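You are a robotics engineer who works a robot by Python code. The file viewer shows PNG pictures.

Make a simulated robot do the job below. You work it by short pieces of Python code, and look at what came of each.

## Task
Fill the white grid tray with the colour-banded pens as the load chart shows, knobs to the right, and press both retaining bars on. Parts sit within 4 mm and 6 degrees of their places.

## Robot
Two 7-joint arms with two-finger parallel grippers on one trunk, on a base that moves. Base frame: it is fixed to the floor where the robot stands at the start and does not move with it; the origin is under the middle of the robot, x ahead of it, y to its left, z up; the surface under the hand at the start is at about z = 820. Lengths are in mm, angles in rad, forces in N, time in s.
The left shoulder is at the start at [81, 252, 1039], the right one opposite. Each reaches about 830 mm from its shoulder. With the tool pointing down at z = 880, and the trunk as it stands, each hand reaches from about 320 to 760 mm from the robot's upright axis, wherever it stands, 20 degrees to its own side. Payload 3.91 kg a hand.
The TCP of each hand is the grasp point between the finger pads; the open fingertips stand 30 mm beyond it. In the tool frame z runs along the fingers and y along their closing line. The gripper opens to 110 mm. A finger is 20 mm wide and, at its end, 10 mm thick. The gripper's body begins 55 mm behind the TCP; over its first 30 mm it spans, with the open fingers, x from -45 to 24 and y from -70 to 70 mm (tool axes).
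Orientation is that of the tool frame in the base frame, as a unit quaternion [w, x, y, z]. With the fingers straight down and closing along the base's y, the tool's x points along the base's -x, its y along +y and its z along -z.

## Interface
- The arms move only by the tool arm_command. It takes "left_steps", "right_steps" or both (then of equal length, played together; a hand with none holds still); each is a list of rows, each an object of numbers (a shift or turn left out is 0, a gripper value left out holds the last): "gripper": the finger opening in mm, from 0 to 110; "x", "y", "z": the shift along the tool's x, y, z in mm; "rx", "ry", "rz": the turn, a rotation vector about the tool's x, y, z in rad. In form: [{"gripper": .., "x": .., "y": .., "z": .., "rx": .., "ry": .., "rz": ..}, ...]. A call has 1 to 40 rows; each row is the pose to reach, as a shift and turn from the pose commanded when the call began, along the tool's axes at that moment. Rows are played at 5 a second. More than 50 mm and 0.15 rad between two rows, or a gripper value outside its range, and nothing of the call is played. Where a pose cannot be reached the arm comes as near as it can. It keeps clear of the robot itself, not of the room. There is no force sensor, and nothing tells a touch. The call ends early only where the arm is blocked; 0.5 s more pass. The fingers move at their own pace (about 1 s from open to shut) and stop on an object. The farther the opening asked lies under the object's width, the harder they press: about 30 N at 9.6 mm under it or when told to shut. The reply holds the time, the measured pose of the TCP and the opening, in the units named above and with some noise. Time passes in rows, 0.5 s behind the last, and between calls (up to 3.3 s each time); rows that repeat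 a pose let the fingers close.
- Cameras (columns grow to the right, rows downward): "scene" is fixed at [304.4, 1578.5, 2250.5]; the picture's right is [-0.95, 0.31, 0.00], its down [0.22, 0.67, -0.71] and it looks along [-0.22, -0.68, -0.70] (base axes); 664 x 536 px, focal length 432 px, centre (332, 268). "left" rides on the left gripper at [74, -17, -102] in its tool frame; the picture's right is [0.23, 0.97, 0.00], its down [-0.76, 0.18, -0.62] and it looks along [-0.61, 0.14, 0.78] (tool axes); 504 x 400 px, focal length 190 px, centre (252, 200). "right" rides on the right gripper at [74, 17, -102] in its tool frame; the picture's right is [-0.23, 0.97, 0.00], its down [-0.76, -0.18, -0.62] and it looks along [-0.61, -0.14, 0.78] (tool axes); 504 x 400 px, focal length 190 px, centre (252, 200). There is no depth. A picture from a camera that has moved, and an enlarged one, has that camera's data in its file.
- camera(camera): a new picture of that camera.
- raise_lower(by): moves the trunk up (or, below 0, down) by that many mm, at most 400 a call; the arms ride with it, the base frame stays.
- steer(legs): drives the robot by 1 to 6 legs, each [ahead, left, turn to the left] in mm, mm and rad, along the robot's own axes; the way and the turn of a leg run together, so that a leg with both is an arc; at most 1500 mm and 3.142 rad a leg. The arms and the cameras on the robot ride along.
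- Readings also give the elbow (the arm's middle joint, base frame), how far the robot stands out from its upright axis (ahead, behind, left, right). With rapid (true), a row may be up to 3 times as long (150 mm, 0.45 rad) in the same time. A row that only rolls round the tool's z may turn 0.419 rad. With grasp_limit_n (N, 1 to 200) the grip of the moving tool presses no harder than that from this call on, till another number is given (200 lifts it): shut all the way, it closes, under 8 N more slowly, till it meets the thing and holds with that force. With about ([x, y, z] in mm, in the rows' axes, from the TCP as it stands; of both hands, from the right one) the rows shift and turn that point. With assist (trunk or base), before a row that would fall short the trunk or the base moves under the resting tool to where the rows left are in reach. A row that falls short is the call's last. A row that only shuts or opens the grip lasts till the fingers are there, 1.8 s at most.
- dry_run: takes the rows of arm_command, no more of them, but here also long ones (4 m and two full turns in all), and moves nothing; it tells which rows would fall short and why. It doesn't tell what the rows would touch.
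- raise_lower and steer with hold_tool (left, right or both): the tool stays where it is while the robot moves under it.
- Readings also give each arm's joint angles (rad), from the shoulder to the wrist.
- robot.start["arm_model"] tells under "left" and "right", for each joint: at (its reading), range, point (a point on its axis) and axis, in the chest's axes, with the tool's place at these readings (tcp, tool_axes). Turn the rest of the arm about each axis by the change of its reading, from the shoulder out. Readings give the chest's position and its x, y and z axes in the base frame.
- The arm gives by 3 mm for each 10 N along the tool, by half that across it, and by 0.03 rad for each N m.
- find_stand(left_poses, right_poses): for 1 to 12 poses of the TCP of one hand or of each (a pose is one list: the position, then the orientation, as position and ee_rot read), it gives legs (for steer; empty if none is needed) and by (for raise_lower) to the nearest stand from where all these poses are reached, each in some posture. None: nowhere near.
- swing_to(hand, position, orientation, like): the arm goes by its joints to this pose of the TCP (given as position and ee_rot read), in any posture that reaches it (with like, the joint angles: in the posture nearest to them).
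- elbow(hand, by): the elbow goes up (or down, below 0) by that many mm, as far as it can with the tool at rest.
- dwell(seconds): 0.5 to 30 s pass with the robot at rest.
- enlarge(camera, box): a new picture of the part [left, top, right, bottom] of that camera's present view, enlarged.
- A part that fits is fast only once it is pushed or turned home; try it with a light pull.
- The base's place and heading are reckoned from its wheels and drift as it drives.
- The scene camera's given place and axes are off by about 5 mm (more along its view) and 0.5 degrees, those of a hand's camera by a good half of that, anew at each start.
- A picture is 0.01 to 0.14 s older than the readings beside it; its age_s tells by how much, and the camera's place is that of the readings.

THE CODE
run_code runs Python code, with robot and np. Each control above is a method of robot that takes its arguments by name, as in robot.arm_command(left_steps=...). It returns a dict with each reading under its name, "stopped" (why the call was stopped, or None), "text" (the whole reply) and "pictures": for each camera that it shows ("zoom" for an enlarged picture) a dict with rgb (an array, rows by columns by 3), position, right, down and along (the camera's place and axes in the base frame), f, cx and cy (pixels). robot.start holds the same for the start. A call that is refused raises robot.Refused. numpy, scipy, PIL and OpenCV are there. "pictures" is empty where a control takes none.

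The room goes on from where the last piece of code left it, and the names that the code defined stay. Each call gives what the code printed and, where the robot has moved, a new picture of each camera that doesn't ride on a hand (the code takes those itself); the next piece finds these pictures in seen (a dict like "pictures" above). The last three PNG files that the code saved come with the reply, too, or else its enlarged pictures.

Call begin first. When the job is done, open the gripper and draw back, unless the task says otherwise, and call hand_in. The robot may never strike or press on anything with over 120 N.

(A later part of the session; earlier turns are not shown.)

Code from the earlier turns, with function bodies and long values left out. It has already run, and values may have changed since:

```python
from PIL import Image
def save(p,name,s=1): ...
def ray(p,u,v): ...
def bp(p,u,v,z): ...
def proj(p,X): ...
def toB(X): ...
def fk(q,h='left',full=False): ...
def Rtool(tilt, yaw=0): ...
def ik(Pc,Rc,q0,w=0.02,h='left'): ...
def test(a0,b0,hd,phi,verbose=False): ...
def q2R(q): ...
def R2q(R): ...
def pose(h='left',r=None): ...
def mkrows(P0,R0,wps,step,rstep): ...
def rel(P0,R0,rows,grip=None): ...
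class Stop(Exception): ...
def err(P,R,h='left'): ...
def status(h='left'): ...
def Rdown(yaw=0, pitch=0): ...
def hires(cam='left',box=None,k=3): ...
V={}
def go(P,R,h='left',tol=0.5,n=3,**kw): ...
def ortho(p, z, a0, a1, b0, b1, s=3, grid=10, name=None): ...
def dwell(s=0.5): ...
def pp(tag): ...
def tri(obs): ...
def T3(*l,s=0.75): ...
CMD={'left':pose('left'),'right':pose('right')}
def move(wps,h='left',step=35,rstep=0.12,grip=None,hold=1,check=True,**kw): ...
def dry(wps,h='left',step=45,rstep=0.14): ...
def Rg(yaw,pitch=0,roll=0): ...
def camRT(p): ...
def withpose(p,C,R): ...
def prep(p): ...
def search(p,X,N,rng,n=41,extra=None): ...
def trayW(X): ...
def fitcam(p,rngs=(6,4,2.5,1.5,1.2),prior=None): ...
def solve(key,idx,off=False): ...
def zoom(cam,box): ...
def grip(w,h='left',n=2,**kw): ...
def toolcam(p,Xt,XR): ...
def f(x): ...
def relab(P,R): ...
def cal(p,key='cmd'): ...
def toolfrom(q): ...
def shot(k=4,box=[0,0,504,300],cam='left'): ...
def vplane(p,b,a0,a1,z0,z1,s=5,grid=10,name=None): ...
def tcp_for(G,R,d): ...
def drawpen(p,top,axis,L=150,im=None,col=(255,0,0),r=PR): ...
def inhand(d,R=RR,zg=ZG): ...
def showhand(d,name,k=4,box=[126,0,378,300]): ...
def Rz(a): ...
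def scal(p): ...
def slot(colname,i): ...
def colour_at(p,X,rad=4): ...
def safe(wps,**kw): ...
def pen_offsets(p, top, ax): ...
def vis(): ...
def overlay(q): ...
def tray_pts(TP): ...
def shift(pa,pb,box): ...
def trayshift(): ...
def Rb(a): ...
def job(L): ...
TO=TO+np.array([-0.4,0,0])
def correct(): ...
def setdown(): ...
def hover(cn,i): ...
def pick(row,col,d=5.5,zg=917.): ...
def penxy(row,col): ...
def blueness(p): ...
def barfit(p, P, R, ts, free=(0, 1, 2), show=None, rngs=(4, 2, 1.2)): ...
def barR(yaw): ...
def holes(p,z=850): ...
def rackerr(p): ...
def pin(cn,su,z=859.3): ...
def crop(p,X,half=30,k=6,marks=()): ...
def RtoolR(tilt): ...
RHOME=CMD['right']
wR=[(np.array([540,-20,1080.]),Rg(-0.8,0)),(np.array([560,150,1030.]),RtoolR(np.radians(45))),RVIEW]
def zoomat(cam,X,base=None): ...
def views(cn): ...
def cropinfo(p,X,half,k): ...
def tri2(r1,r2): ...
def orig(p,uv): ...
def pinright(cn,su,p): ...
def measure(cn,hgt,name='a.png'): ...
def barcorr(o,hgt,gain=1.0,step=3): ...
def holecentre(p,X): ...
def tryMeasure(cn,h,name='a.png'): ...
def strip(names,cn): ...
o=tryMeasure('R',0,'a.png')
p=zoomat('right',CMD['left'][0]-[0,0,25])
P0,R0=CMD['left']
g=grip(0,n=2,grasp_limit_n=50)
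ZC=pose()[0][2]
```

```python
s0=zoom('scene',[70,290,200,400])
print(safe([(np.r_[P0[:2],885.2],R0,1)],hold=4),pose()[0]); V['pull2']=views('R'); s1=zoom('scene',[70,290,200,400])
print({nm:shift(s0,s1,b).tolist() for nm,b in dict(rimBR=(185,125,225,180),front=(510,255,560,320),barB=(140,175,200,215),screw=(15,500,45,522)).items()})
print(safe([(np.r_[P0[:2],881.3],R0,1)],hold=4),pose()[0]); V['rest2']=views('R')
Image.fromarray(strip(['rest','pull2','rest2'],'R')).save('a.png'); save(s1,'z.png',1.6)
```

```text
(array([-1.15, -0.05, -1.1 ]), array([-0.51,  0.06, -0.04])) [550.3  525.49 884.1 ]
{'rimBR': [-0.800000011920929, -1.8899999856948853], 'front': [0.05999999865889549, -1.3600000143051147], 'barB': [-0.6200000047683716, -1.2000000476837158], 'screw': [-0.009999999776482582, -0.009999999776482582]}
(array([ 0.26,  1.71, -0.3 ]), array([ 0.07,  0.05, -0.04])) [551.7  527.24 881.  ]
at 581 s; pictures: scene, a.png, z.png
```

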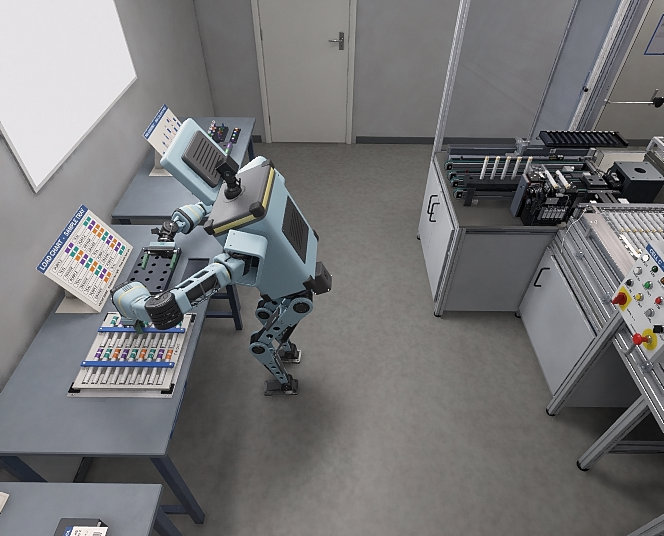

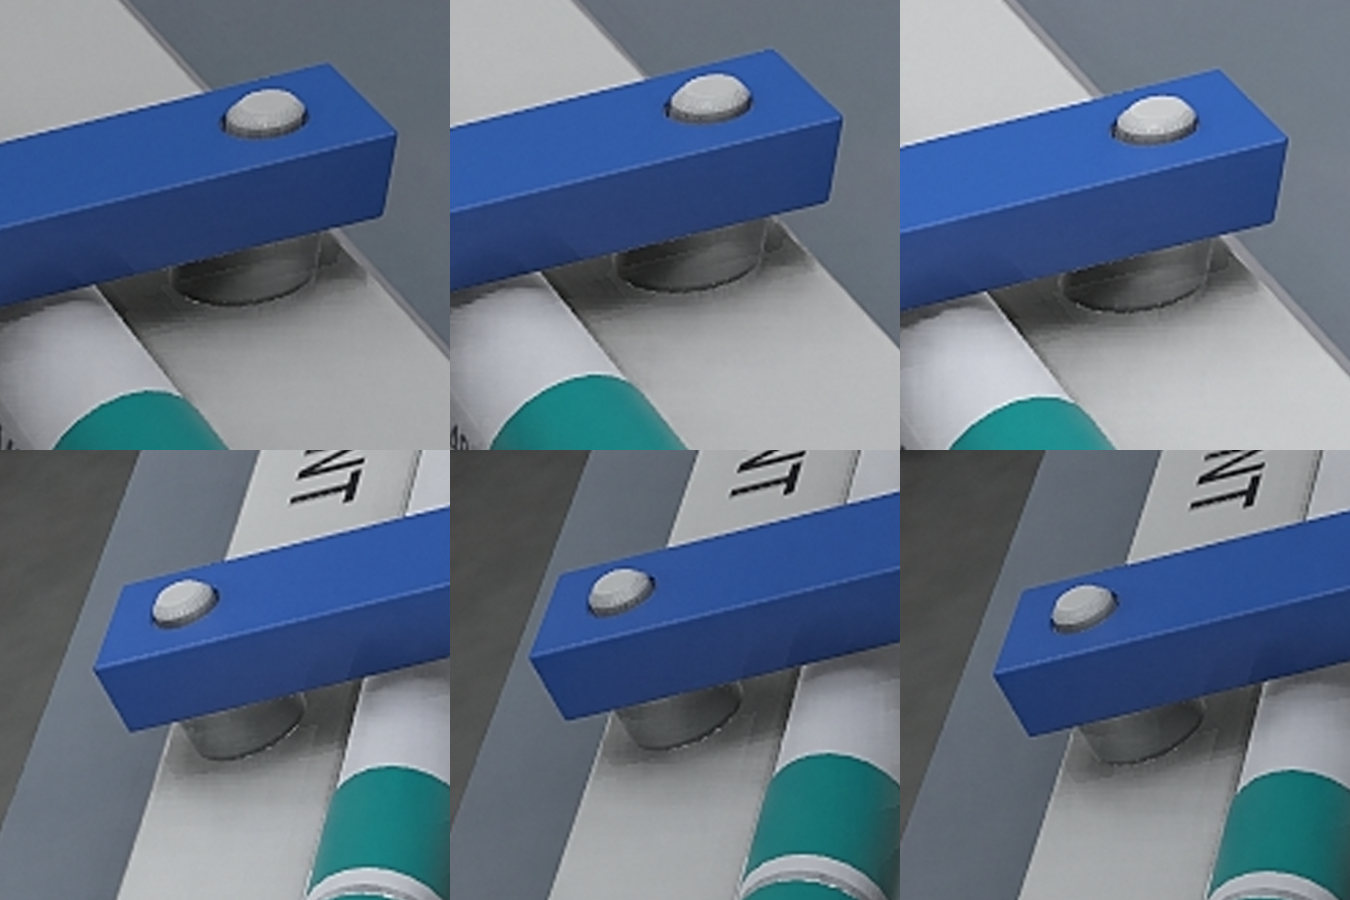

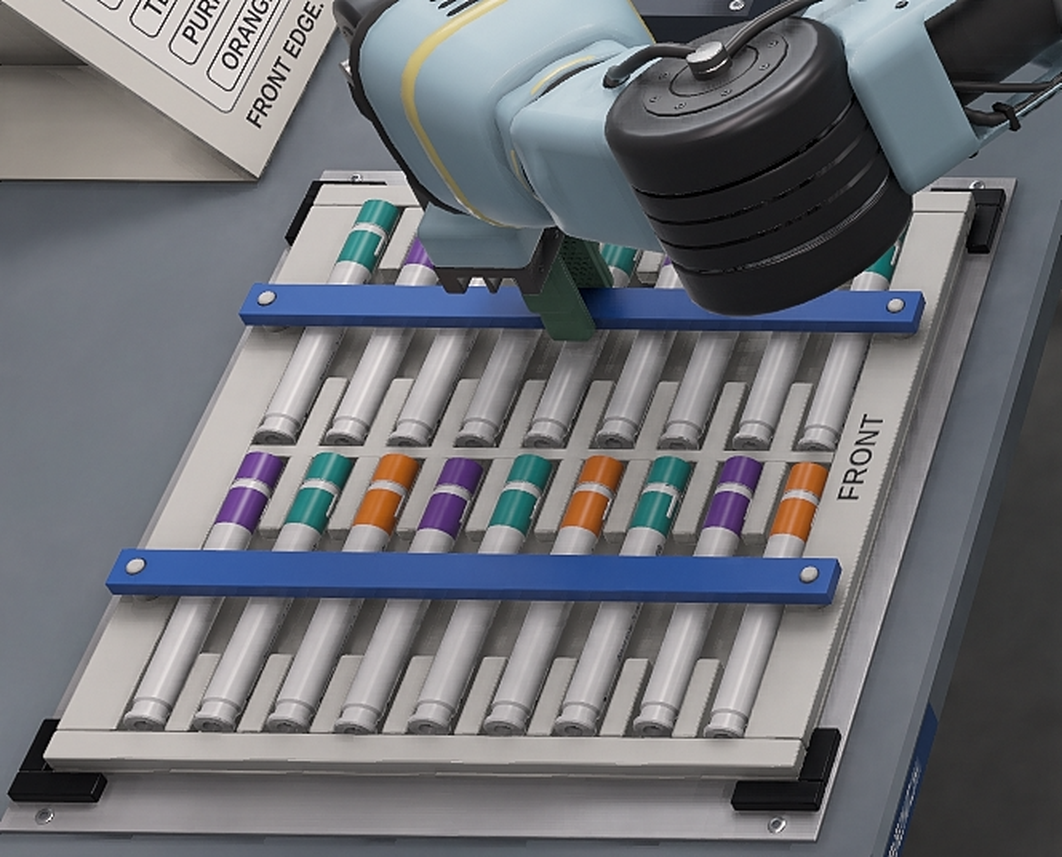

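```python
print(grip(45,n=2))
print(safe([(np.r_[P0[:2],897],R0,5),(np.r_[P0[:2],960],R0,20)],hold=1))
print(safe([(np.array([590,625,1060.]),Rg(0,0.28))],grip=110,hold=3))
pr=hires('right',[126,0,420,200],4); save(pr,'r.png',0.9)
p=shot(4,[0,0,504,300]); V['fin1']=p
print(safe([(np.array([555,560,1010.]),Rg(np.pi/2,0.1))],hold=3)); V['fin2']=shot(4,[0,0,504,300])
print(safe([(np.array([555,680,1010.]),Rg(np.pi/2,0.1))],hold=3)); V['fin3']=shot(4,[0,0,504,300])
a=ortho(V['fin2'],TO[2],370,730,435,615,s=3.5,grid=0); b=ortho(V['fin3'],TO[2],370,730,600,780,s=3.5,grid=0)
Image.fromarray(np.hstack([b,a])).save('a.png')
wB=[wR[1],wR[0],RHOME]; d=dry(wB,'right'); assert d=='every row is in reach'; move(wB,'right',hold=2)
print(safe([(np.array([480,450,1100.]),Rg(0.3,0)),(np.array([440,330,1120.]),Rg(0,0))],hold=2)); status(); status('right')
dwell(2); p,o=trayshift(); save(p,'z.png',1.6)
```

```text
45.1
(array([1.37, 0.93, 2.2 ]), array([ 0.07,  0.05, -0.04]))
(array([-2.17, -3.03, -0.6 ]), array([-0.25,  0.23,  0.21]))
(array([ 0.75, -0.27,  0.4 ]), array([ 0.03, -0.3 ,  0.02]))
(array([-2.34, -2.25,  1.3 ]), array([-0.16, -0.17, -0.14]))
(array([-1.62, -0.42, -0.7 ]), array([ 0.23,  0.04, -0.  ]))
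t 600.2 left P [ 438.38  329.58 1119.3 ] grip 110.1 q [2.639, 0.756, -1.752, 2.173, 2.093, -1.538, 1.379] elbow [ 353.57  627.81 1308.2 ] chest [ 114.5  171.2 1163.9]
t 600.2 right P [ 379.74 -159.88 1120.9 ] grip 109.8 q [2.25, 1.33, -1.23, 2.339, -1.103, 1.929, -2.046] elbow [ 227.36 -398.91 1189.7 ] chest [ 114.5  171.2 1163.9]
at 602 s; pictures: scene, r.png, a.png, z.png
```

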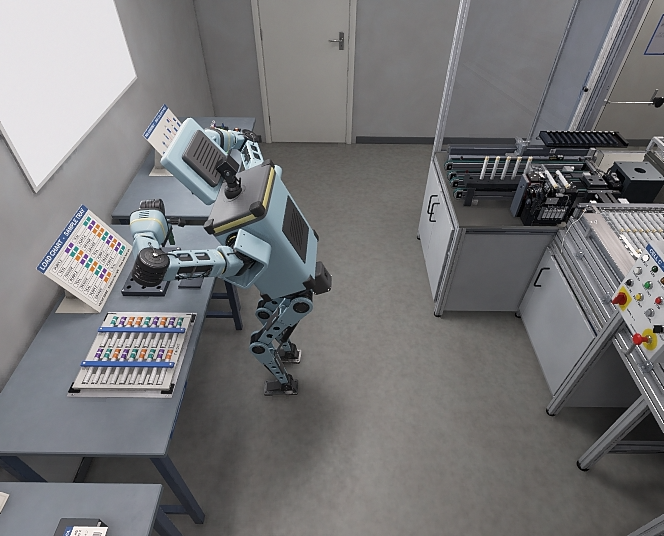

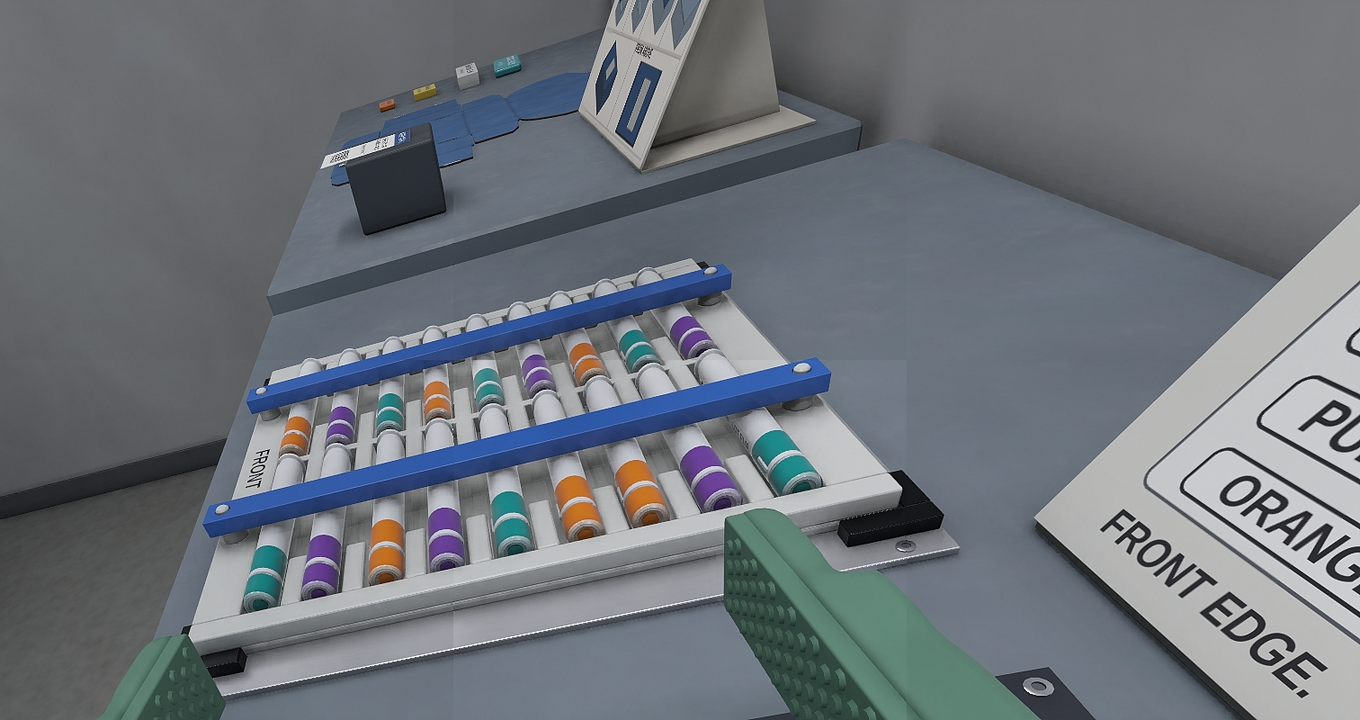

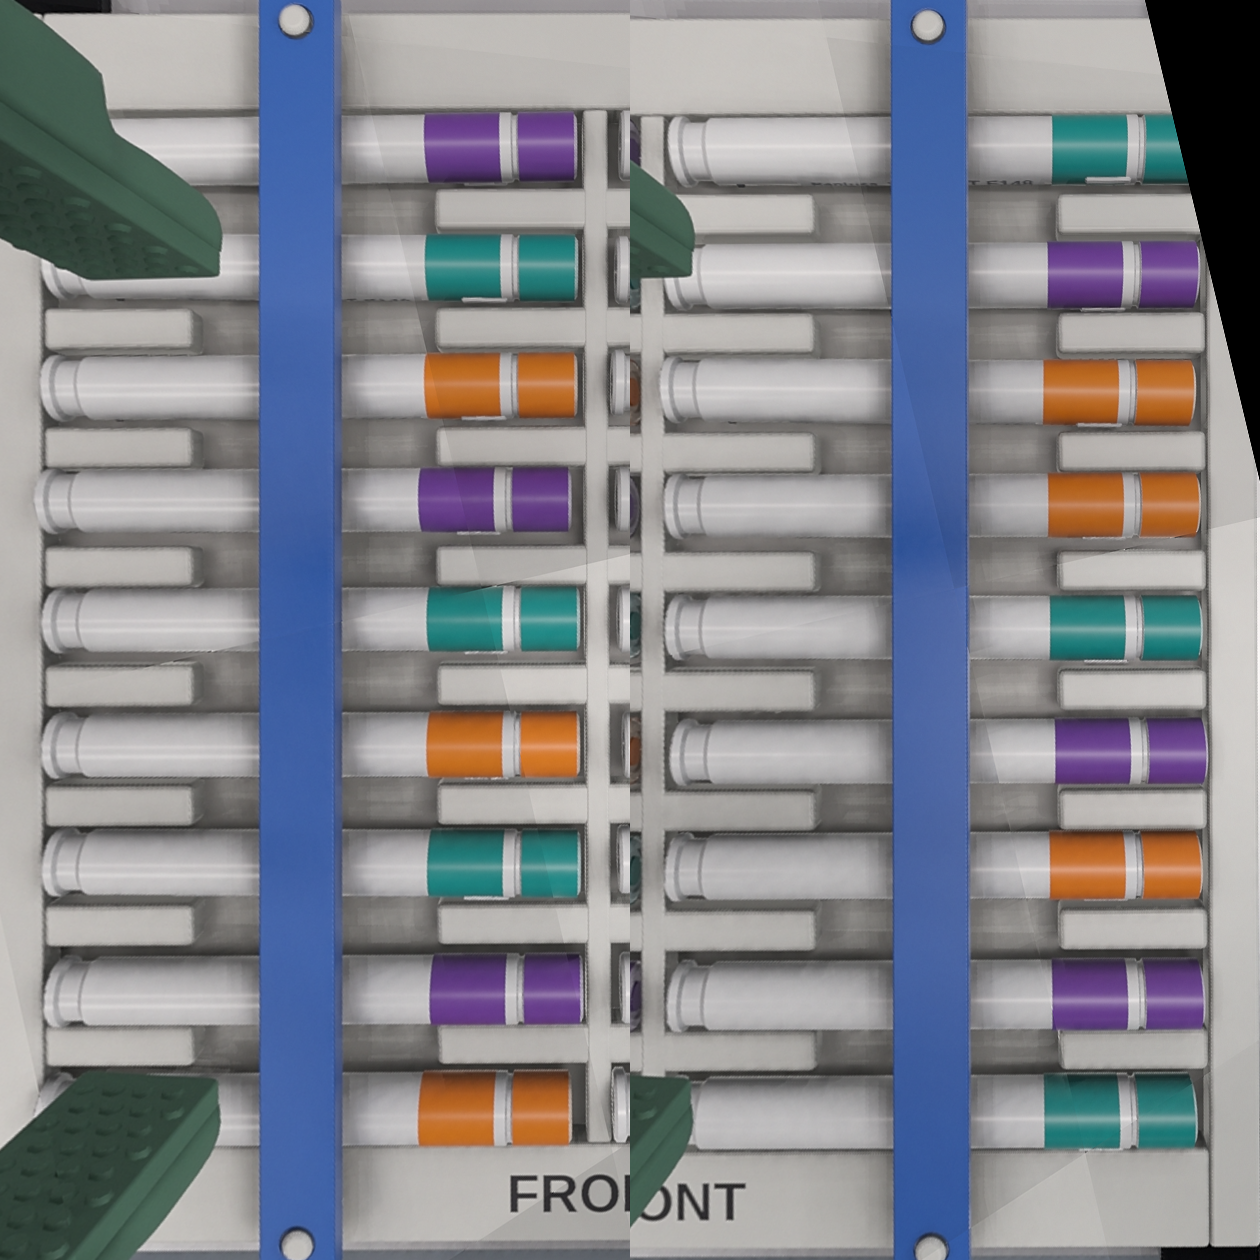

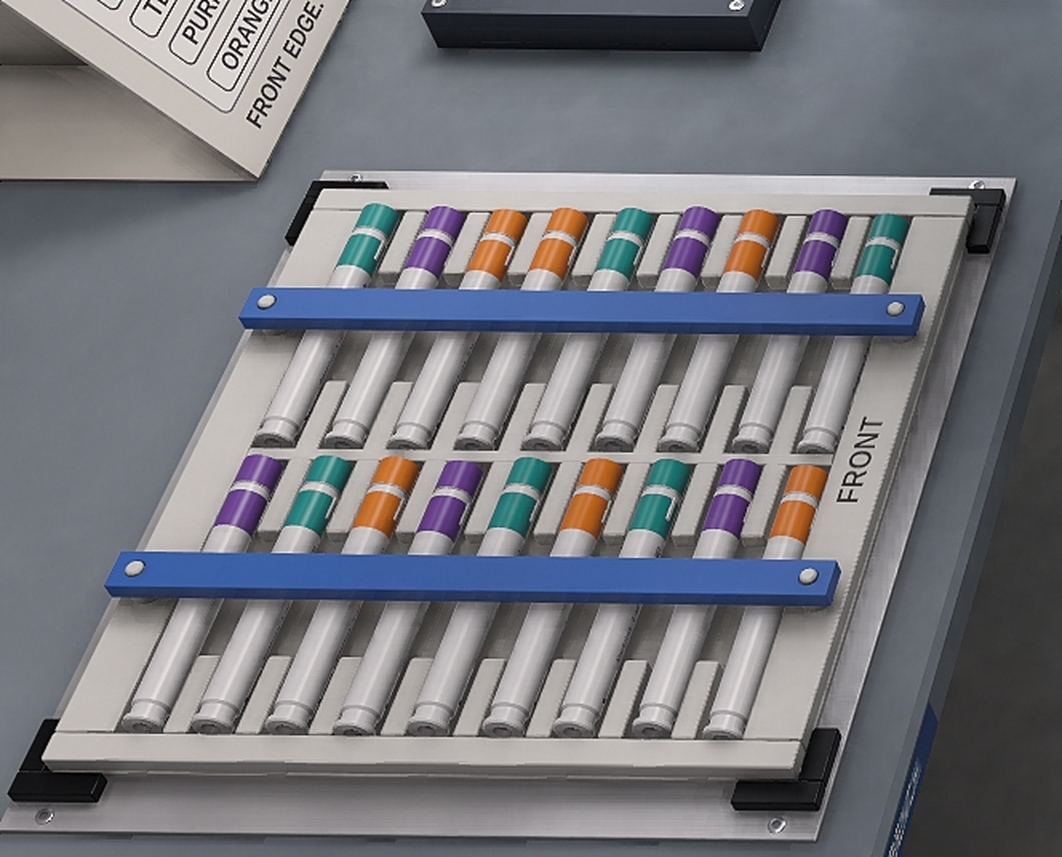

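Request:
hand_in()

```text
Handed in.
```

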